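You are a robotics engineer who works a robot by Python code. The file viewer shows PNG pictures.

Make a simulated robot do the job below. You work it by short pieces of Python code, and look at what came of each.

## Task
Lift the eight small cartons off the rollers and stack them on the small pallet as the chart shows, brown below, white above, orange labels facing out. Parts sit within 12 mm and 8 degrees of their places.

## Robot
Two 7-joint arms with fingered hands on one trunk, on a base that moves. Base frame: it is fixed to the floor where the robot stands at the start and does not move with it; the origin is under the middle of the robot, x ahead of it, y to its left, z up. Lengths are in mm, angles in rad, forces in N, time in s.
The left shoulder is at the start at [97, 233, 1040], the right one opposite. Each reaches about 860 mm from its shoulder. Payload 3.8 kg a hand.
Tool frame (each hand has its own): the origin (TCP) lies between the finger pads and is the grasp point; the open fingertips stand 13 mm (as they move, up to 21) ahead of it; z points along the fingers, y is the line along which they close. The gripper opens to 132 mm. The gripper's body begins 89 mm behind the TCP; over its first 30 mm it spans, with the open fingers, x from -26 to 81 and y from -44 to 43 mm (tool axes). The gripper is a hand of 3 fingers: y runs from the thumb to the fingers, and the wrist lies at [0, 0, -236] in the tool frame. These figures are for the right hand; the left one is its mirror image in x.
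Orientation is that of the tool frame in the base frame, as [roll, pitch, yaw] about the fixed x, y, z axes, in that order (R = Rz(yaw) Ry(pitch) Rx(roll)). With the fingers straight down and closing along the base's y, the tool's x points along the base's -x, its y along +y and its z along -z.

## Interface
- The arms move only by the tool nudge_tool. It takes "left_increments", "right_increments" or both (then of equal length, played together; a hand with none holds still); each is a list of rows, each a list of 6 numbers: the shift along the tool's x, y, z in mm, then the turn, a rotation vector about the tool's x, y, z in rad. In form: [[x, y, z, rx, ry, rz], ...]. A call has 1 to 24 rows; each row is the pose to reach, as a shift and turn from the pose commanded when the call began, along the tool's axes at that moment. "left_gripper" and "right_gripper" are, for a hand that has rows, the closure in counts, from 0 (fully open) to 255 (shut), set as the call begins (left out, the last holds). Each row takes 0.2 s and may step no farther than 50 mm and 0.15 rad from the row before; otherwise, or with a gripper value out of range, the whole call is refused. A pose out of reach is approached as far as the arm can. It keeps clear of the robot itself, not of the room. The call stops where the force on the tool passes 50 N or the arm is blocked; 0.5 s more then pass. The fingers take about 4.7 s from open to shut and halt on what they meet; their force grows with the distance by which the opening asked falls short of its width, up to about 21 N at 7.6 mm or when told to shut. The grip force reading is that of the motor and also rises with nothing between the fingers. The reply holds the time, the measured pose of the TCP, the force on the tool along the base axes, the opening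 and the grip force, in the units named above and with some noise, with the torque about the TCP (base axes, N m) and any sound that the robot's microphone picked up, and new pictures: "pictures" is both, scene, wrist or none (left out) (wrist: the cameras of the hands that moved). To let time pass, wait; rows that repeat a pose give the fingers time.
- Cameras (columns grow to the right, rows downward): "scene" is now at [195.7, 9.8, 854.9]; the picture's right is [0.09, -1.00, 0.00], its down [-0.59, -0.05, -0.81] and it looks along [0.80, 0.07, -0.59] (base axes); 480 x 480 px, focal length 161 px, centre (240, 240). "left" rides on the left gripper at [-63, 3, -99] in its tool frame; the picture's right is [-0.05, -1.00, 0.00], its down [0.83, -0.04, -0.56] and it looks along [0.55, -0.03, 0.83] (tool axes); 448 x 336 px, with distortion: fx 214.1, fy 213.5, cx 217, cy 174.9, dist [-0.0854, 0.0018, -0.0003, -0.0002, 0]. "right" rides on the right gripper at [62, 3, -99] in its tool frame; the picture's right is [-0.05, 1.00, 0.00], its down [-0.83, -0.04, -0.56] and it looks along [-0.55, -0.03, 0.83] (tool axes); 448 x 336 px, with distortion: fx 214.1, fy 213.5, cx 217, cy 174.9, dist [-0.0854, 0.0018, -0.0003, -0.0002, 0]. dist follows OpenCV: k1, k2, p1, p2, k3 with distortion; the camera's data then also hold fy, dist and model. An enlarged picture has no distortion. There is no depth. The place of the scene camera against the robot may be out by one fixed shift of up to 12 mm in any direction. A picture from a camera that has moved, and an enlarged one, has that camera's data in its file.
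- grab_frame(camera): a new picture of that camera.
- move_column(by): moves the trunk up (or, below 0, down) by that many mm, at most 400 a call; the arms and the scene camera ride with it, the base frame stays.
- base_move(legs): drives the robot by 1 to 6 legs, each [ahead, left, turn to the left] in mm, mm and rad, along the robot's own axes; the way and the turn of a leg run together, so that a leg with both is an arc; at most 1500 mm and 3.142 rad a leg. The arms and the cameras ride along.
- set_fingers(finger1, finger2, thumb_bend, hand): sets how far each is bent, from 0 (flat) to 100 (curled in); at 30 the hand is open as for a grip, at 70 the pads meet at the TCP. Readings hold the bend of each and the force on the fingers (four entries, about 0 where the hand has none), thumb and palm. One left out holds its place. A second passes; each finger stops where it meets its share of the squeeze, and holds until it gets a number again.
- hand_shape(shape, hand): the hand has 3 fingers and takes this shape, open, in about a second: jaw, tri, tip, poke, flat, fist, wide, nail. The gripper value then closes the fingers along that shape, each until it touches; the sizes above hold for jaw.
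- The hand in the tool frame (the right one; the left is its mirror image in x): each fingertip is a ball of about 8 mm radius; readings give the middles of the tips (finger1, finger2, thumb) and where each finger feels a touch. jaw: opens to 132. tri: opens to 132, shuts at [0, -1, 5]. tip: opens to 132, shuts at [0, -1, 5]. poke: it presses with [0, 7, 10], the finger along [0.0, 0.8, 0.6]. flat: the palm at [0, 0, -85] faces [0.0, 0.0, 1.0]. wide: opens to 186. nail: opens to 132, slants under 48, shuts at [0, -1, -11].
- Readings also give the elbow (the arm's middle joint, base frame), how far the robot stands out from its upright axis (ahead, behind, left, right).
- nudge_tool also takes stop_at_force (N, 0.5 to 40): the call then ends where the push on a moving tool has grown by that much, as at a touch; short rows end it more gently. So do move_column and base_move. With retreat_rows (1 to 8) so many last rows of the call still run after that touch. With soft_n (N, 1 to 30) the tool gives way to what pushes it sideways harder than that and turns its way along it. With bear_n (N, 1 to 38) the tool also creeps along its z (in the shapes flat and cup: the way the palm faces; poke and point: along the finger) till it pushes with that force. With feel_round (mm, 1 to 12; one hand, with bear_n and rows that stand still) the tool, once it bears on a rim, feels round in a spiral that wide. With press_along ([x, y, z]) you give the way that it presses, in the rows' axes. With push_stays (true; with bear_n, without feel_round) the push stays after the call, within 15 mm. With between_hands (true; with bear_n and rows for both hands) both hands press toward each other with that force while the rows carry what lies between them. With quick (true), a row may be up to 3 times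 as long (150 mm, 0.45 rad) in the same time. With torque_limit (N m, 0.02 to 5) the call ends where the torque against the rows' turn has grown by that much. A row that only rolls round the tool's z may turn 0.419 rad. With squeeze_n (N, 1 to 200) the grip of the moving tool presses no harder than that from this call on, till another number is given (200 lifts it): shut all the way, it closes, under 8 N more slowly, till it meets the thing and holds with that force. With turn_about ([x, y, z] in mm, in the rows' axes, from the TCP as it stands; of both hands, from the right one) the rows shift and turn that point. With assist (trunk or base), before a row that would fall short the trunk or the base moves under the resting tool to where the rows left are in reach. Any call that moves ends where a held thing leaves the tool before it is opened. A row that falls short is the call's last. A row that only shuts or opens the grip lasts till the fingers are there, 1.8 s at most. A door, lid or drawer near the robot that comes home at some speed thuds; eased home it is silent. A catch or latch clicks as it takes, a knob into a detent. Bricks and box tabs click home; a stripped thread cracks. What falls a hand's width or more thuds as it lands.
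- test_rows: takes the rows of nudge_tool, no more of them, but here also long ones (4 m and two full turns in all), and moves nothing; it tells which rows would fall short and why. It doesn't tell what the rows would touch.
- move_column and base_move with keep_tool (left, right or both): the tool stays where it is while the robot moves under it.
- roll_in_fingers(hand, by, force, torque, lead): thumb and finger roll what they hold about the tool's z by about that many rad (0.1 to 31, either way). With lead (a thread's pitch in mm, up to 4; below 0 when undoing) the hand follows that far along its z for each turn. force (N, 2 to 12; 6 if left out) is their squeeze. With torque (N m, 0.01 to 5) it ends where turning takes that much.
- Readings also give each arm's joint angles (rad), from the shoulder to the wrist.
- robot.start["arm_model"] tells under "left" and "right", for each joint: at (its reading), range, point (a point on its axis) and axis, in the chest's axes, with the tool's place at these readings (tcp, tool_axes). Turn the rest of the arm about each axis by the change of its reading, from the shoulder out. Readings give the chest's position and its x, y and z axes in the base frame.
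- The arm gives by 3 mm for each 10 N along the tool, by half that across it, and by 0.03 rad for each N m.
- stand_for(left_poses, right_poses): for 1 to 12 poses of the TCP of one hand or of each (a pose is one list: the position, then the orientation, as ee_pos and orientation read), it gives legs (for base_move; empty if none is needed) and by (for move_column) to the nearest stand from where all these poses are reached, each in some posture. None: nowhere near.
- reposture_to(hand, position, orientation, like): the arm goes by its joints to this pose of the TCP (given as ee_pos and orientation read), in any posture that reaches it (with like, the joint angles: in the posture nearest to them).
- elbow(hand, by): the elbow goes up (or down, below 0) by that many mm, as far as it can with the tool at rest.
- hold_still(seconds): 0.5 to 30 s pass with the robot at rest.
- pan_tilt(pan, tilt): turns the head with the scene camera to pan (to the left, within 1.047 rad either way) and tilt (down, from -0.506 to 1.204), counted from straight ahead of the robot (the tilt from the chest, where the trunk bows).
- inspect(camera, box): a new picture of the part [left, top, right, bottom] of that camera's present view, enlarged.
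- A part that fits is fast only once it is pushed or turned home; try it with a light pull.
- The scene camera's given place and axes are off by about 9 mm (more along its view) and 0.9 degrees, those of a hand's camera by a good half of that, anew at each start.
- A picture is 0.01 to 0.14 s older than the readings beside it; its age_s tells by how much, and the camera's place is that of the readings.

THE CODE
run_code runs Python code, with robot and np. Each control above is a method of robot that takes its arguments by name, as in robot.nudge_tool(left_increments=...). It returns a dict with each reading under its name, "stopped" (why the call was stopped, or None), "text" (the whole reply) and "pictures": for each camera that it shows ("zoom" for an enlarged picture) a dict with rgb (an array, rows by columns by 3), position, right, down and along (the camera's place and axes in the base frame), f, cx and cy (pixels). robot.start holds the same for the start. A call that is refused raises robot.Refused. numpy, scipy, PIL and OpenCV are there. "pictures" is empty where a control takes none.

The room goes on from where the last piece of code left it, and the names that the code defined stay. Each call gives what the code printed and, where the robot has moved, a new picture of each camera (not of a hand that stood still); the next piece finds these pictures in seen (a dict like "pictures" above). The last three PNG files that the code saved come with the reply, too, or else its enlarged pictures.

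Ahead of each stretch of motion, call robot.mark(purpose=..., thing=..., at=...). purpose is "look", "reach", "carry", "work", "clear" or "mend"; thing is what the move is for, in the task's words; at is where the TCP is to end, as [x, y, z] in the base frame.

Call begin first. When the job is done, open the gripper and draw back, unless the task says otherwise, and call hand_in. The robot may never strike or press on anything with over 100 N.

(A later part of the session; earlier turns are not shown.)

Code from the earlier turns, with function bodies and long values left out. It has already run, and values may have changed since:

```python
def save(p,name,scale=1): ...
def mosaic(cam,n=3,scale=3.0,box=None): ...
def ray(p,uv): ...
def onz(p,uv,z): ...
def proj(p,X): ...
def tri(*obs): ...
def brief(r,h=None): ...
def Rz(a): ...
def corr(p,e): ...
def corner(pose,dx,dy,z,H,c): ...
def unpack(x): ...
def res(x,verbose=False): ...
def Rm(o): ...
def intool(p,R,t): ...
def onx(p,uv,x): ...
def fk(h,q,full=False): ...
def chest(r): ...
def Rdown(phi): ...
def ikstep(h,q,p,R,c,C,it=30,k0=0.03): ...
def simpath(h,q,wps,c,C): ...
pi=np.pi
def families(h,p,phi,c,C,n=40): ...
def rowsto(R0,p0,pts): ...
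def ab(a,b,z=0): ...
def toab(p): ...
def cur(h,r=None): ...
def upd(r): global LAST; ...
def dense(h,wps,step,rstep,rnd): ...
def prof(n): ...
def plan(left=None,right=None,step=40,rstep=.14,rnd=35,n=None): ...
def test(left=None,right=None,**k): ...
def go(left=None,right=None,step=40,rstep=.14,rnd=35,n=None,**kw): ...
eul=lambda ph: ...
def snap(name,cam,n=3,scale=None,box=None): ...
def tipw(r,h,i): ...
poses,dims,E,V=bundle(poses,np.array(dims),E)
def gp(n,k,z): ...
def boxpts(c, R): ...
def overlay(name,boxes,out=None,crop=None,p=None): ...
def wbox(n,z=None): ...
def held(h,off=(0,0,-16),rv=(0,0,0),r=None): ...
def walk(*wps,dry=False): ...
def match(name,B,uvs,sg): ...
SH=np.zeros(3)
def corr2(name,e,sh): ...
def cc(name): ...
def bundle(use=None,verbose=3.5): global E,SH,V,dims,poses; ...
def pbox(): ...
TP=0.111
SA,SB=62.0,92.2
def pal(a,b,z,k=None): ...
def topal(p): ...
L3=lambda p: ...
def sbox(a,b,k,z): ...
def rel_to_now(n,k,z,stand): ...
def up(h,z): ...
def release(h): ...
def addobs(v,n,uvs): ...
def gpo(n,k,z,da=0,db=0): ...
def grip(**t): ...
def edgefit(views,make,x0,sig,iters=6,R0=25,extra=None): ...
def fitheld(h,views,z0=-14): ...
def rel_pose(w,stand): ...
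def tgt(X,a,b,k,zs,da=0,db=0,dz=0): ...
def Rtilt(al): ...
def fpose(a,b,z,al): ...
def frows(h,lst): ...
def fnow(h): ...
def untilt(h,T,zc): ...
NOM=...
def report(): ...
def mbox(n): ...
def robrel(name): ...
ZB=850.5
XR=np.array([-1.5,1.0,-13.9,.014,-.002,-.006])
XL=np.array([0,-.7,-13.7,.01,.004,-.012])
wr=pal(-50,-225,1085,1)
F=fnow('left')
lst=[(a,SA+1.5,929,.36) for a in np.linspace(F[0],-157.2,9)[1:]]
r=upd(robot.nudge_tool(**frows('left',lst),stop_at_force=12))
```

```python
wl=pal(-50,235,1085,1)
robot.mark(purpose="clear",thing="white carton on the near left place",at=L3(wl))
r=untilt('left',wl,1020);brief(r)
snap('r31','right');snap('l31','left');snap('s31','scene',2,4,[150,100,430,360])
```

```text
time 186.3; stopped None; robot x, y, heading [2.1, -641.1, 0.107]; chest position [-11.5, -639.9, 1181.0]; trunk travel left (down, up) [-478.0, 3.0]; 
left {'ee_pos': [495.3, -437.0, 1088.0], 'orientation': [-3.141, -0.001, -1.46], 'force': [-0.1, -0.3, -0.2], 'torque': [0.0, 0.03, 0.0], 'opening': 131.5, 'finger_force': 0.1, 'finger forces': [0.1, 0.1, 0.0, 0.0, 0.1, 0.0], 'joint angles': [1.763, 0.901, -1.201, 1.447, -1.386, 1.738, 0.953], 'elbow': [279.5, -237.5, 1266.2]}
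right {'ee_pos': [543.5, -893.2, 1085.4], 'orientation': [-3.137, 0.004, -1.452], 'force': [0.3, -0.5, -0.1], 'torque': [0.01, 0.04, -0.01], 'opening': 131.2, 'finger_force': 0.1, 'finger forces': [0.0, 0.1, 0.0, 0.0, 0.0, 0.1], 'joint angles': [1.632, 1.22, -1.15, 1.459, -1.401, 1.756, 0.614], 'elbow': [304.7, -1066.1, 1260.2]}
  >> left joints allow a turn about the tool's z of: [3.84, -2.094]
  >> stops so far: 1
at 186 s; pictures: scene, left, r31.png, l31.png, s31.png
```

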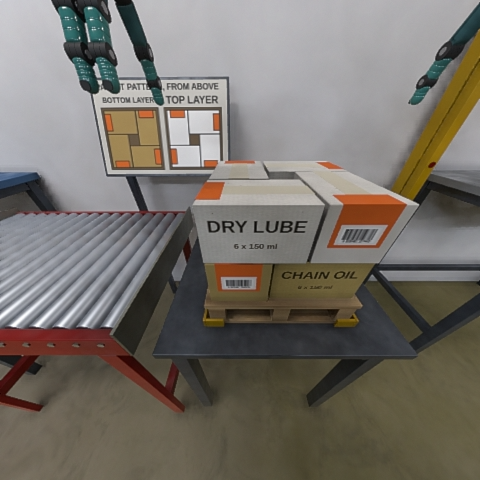

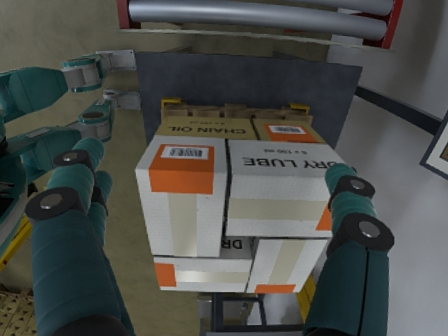

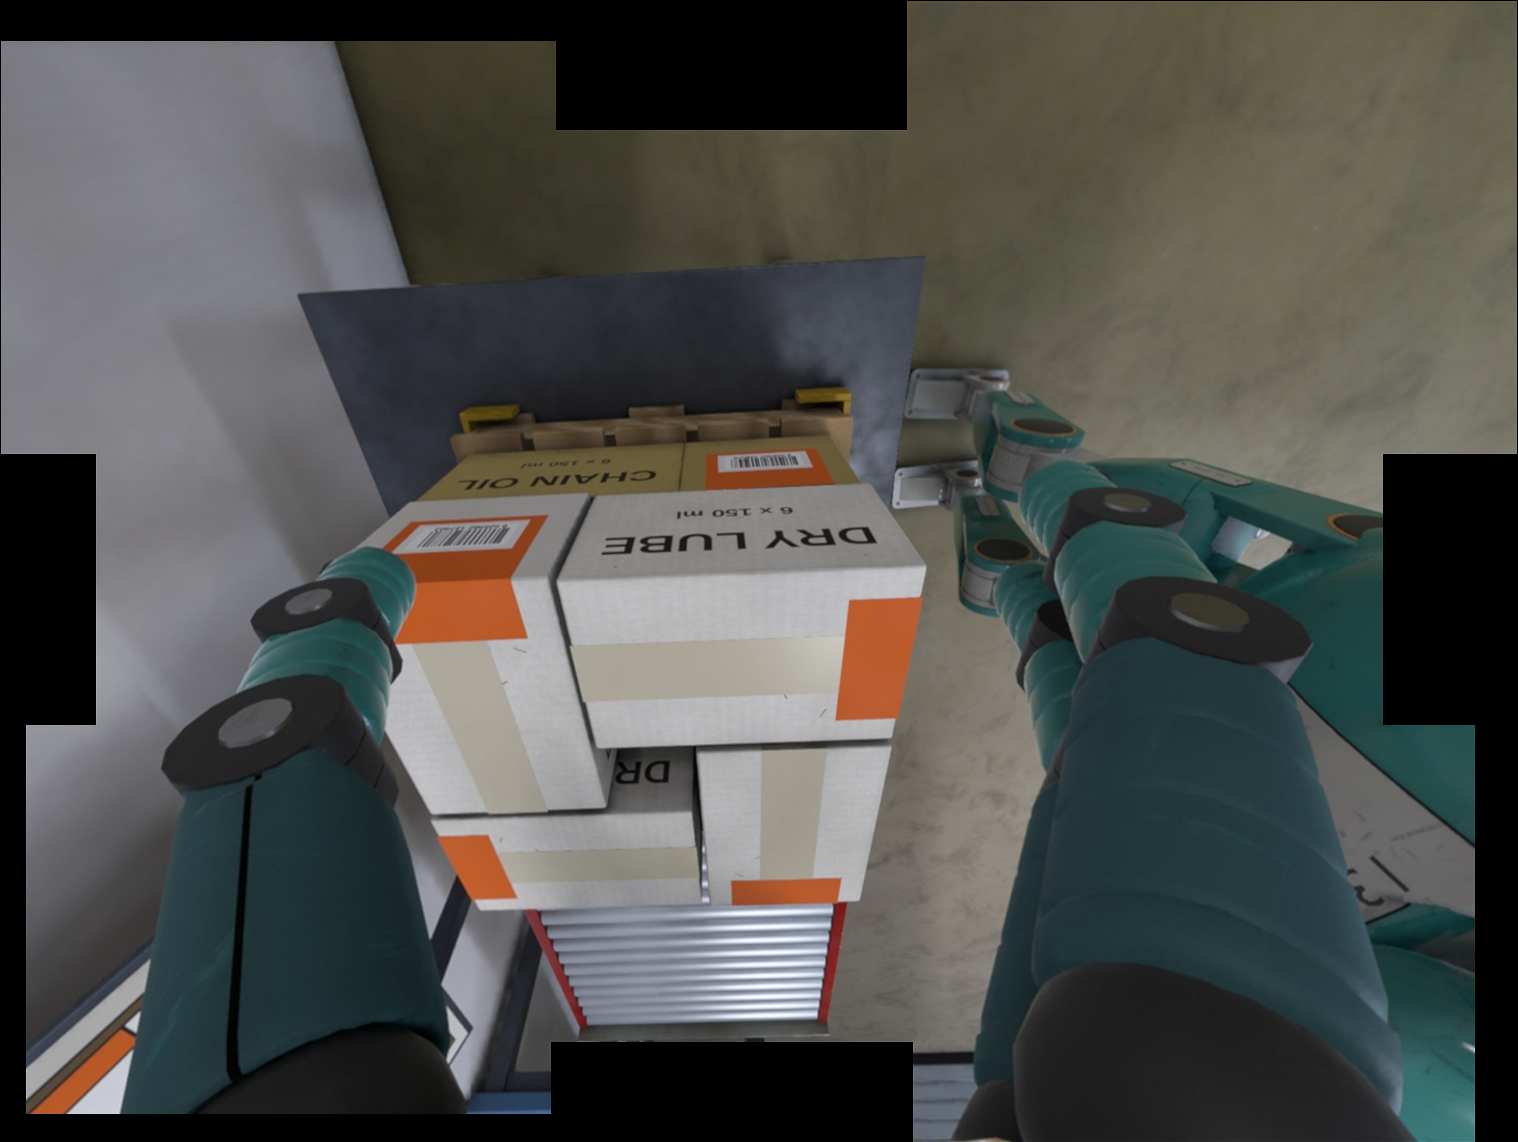

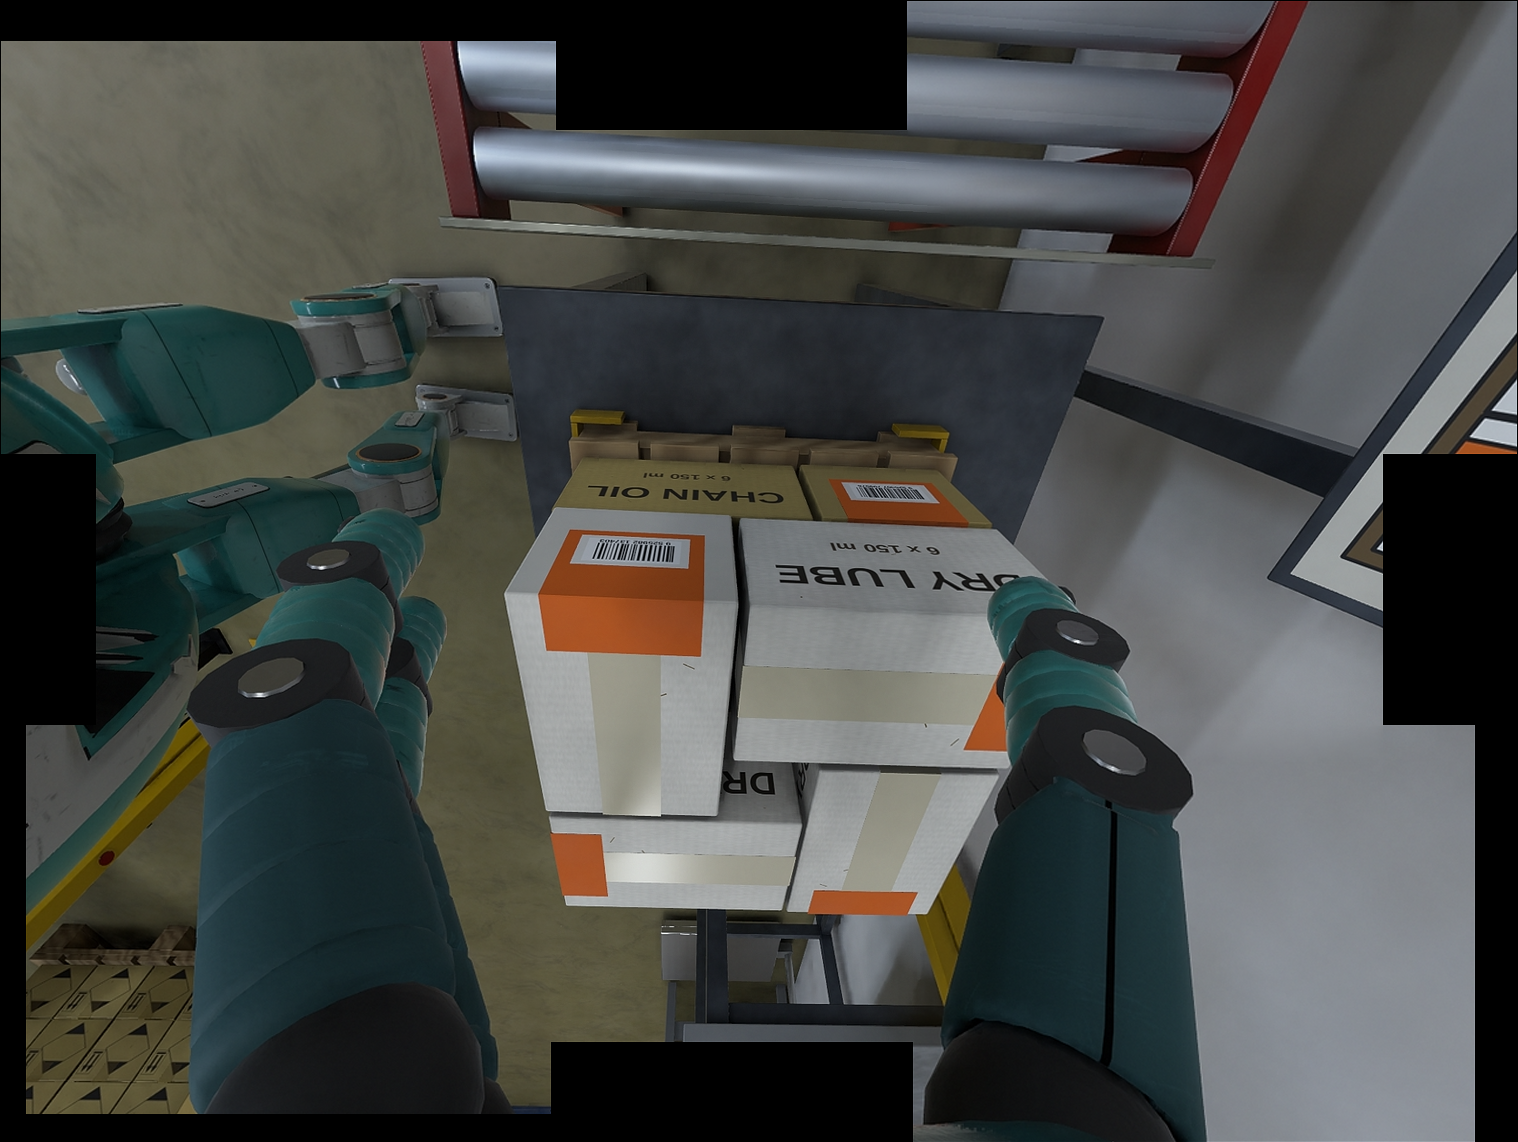

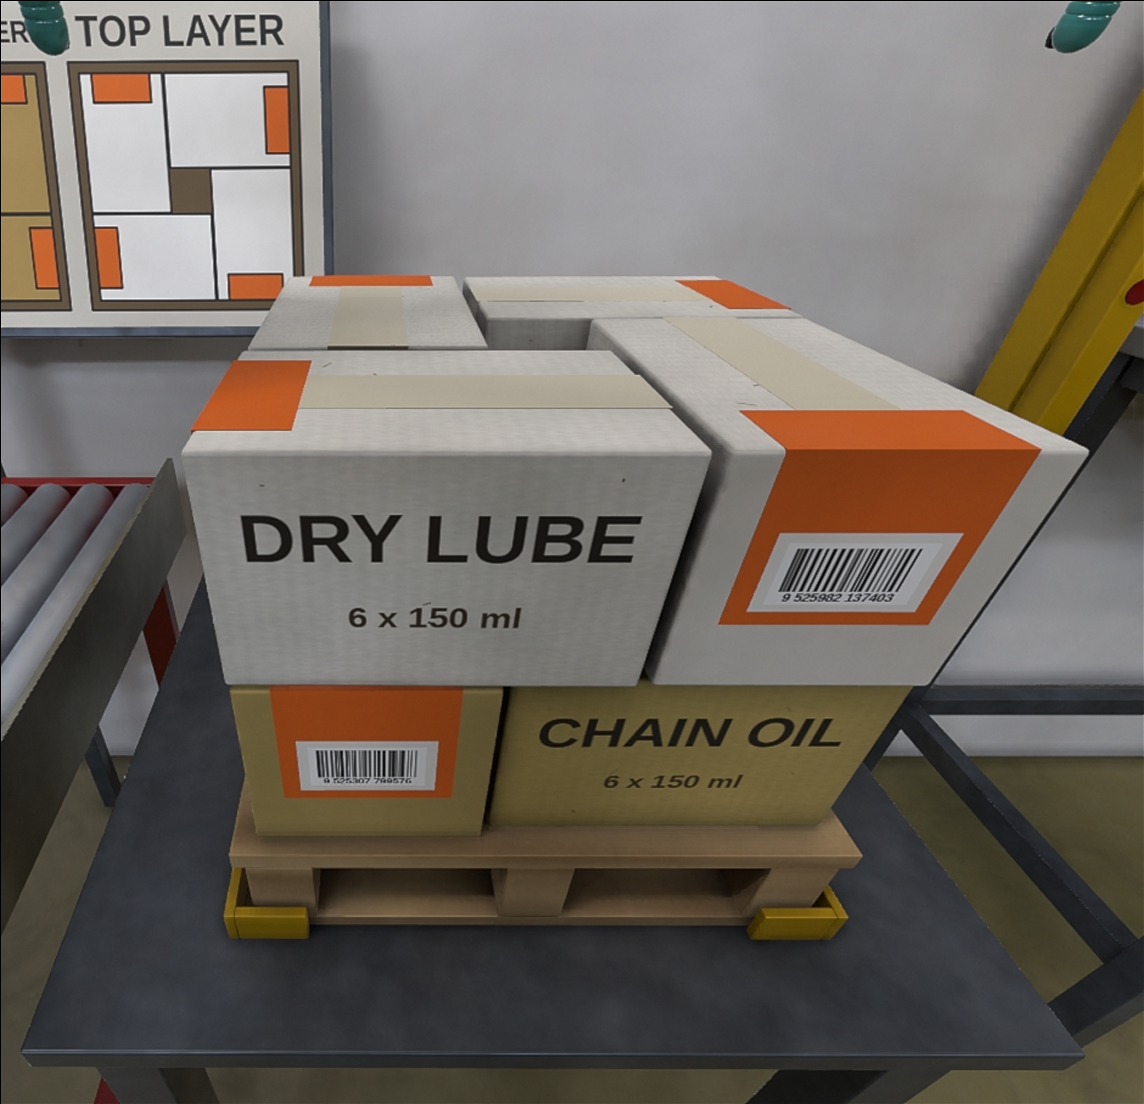

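```python
for n in ['tFL','tFR','tNR','tNL']:
    a,b,k=NOM[n];poses[n]=np.r_[pal(a,b,0)[:2],TP+k*pi/2]
D={'r31':{'P':[(451,437),(852,419)],'tFR':[(549,577),(607,808),(433,815),(410,502),(588,495)],'tNR':[(558,577),(927,565),(892,737),(597,748),(594,496),(868,484)],'tNL':[(697,746),(891,741),(860,900),(709,904)],'tFL':[(431,820),(694,810),(700,904),(479,910)],'bFR':[(469,454),(683,444)],'bNR':[(685,444),(828,436)]},
'l31':{'P':[(569,439),(957,457)],'tNL':[(504,592),(738,603),(718,816),(545,811),(553,508),(732,516)],'tFL':[(747,607),(733,760),(739,519),(996,529)],'tNR':[(550,817),(801,826),(783,910),(566,905)],'tFR':[(818,768),(787,912),(929,914)],'bNL':[(581,458),(797,466)],'bFL':[(801,466),(941,472)]},
's31':{'P':[(229,856),(862,856)],'tNL':[(182,451),(713,451),(610,351),(242,351),(226,685),(637,685)],'tNR':[(723,450),(1090,451),(592,319),(651,684),(929,684)],'tFL':[(290,277),(455,277),(487,347)],'tFR':[(465,277),(717,277)],'bNL':[(257,835),(481,836)],'bNR':[(490,825),(820,825)]}}
for v,d in D.items():
    for n,u in d.items(): addobs(v,n,u)
keep=(dict(poses),dims.copy(),dict(E),SH.copy())
bundle(use=['r31','l31','s31','r0','l0','r1','l1','s1','s2','r3','l3','s3','l4','r4','s6','s7'],verbose=5)
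print('worst',report())
```

```text
s31 tNR FL [8.752 0.682]
s6 B3 FR [ 5.402 -0.556]
s6 B3 bNR [-7.723 -1.42 ]
s7 pt (1031, 731) [ 7.221 -1.822]
B1 [293.011  12.307   0.606] ab [292.611 -19.641]
B2 [ 380.115 -237.423    0.11 ] ab [ 352.031 -277.364]
B3 [495.968 265.451   0.095] ab [521.901 209.923]
B4 [700.044 -76.579  -0.105] ab [ 687.559 -152.278]
W1 [ 549.166 -218.672    0.132] ab [ 522.119 -277.115]
W2 [532.306 -16.893  -0.008] ab [527.309 -74.699]
W3 [356.073 256.865   0.089] ab [381.902 216.605]
W4 [699.747 193.2     0.09 ] ab [716.611 115.932]
P [ 567.207 -664.284    0.109] ab [ 491.578 -722.045]
bFR [ 640.716 -749.274    1.677] ab [ 555.405 -814.528]
bFL [ 653.041 -592.478    0.112] ab [ 584.713 -660.002]
bNL [ 493.99  -580.418    1.683] ab [ 427.918 -630.712]
bNR [ 487.639 -735.95     0.117] ab [ 404.685 -784.63 ]
tFL [ 620.821 -567.543    1.675] ab [ 555.397 -631.71 ]
tFR [ 664.699 -718.92     0.113] ab [ 582.547 -786.963]
tNR [ 516.714 -763.372    1.673] ab [ 430.605 -815.052]
tNL [ 469.739 -611.913    0.104] ab [ 400.385 -659.382]
[118.55  179.071 108.59  849.432 326.851 330.343 741.078]
bFL [93.139 62.039] off [2.439 1.339] deg 0.2
bFR [ 63.823 -92.485] off [ 3.123 -1.785] deg -0.2
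bNR [-86.896 -62.58 ] off [ 3.804 -1.88 ] deg 0.5
bNL [-63.655  91.336] off [-2.955  0.636] deg 0.2
tFL [63.824 90.332] off [ 3.124 -0.368] deg -0.3
tFR [ 90.966 -64.921] off [ 0.266 -4.221] deg 0.3
tNR [-60.977 -93.004] off [-0.277 -2.304] deg -0.4
tNL [-91.19   62.667] off [-0.49   1.967] deg -0.3
worst 4.24363992282422
at 186 s; pictures: none, as the robot has not moved
```

Request:
hand_in()

```text
Handed in.
```

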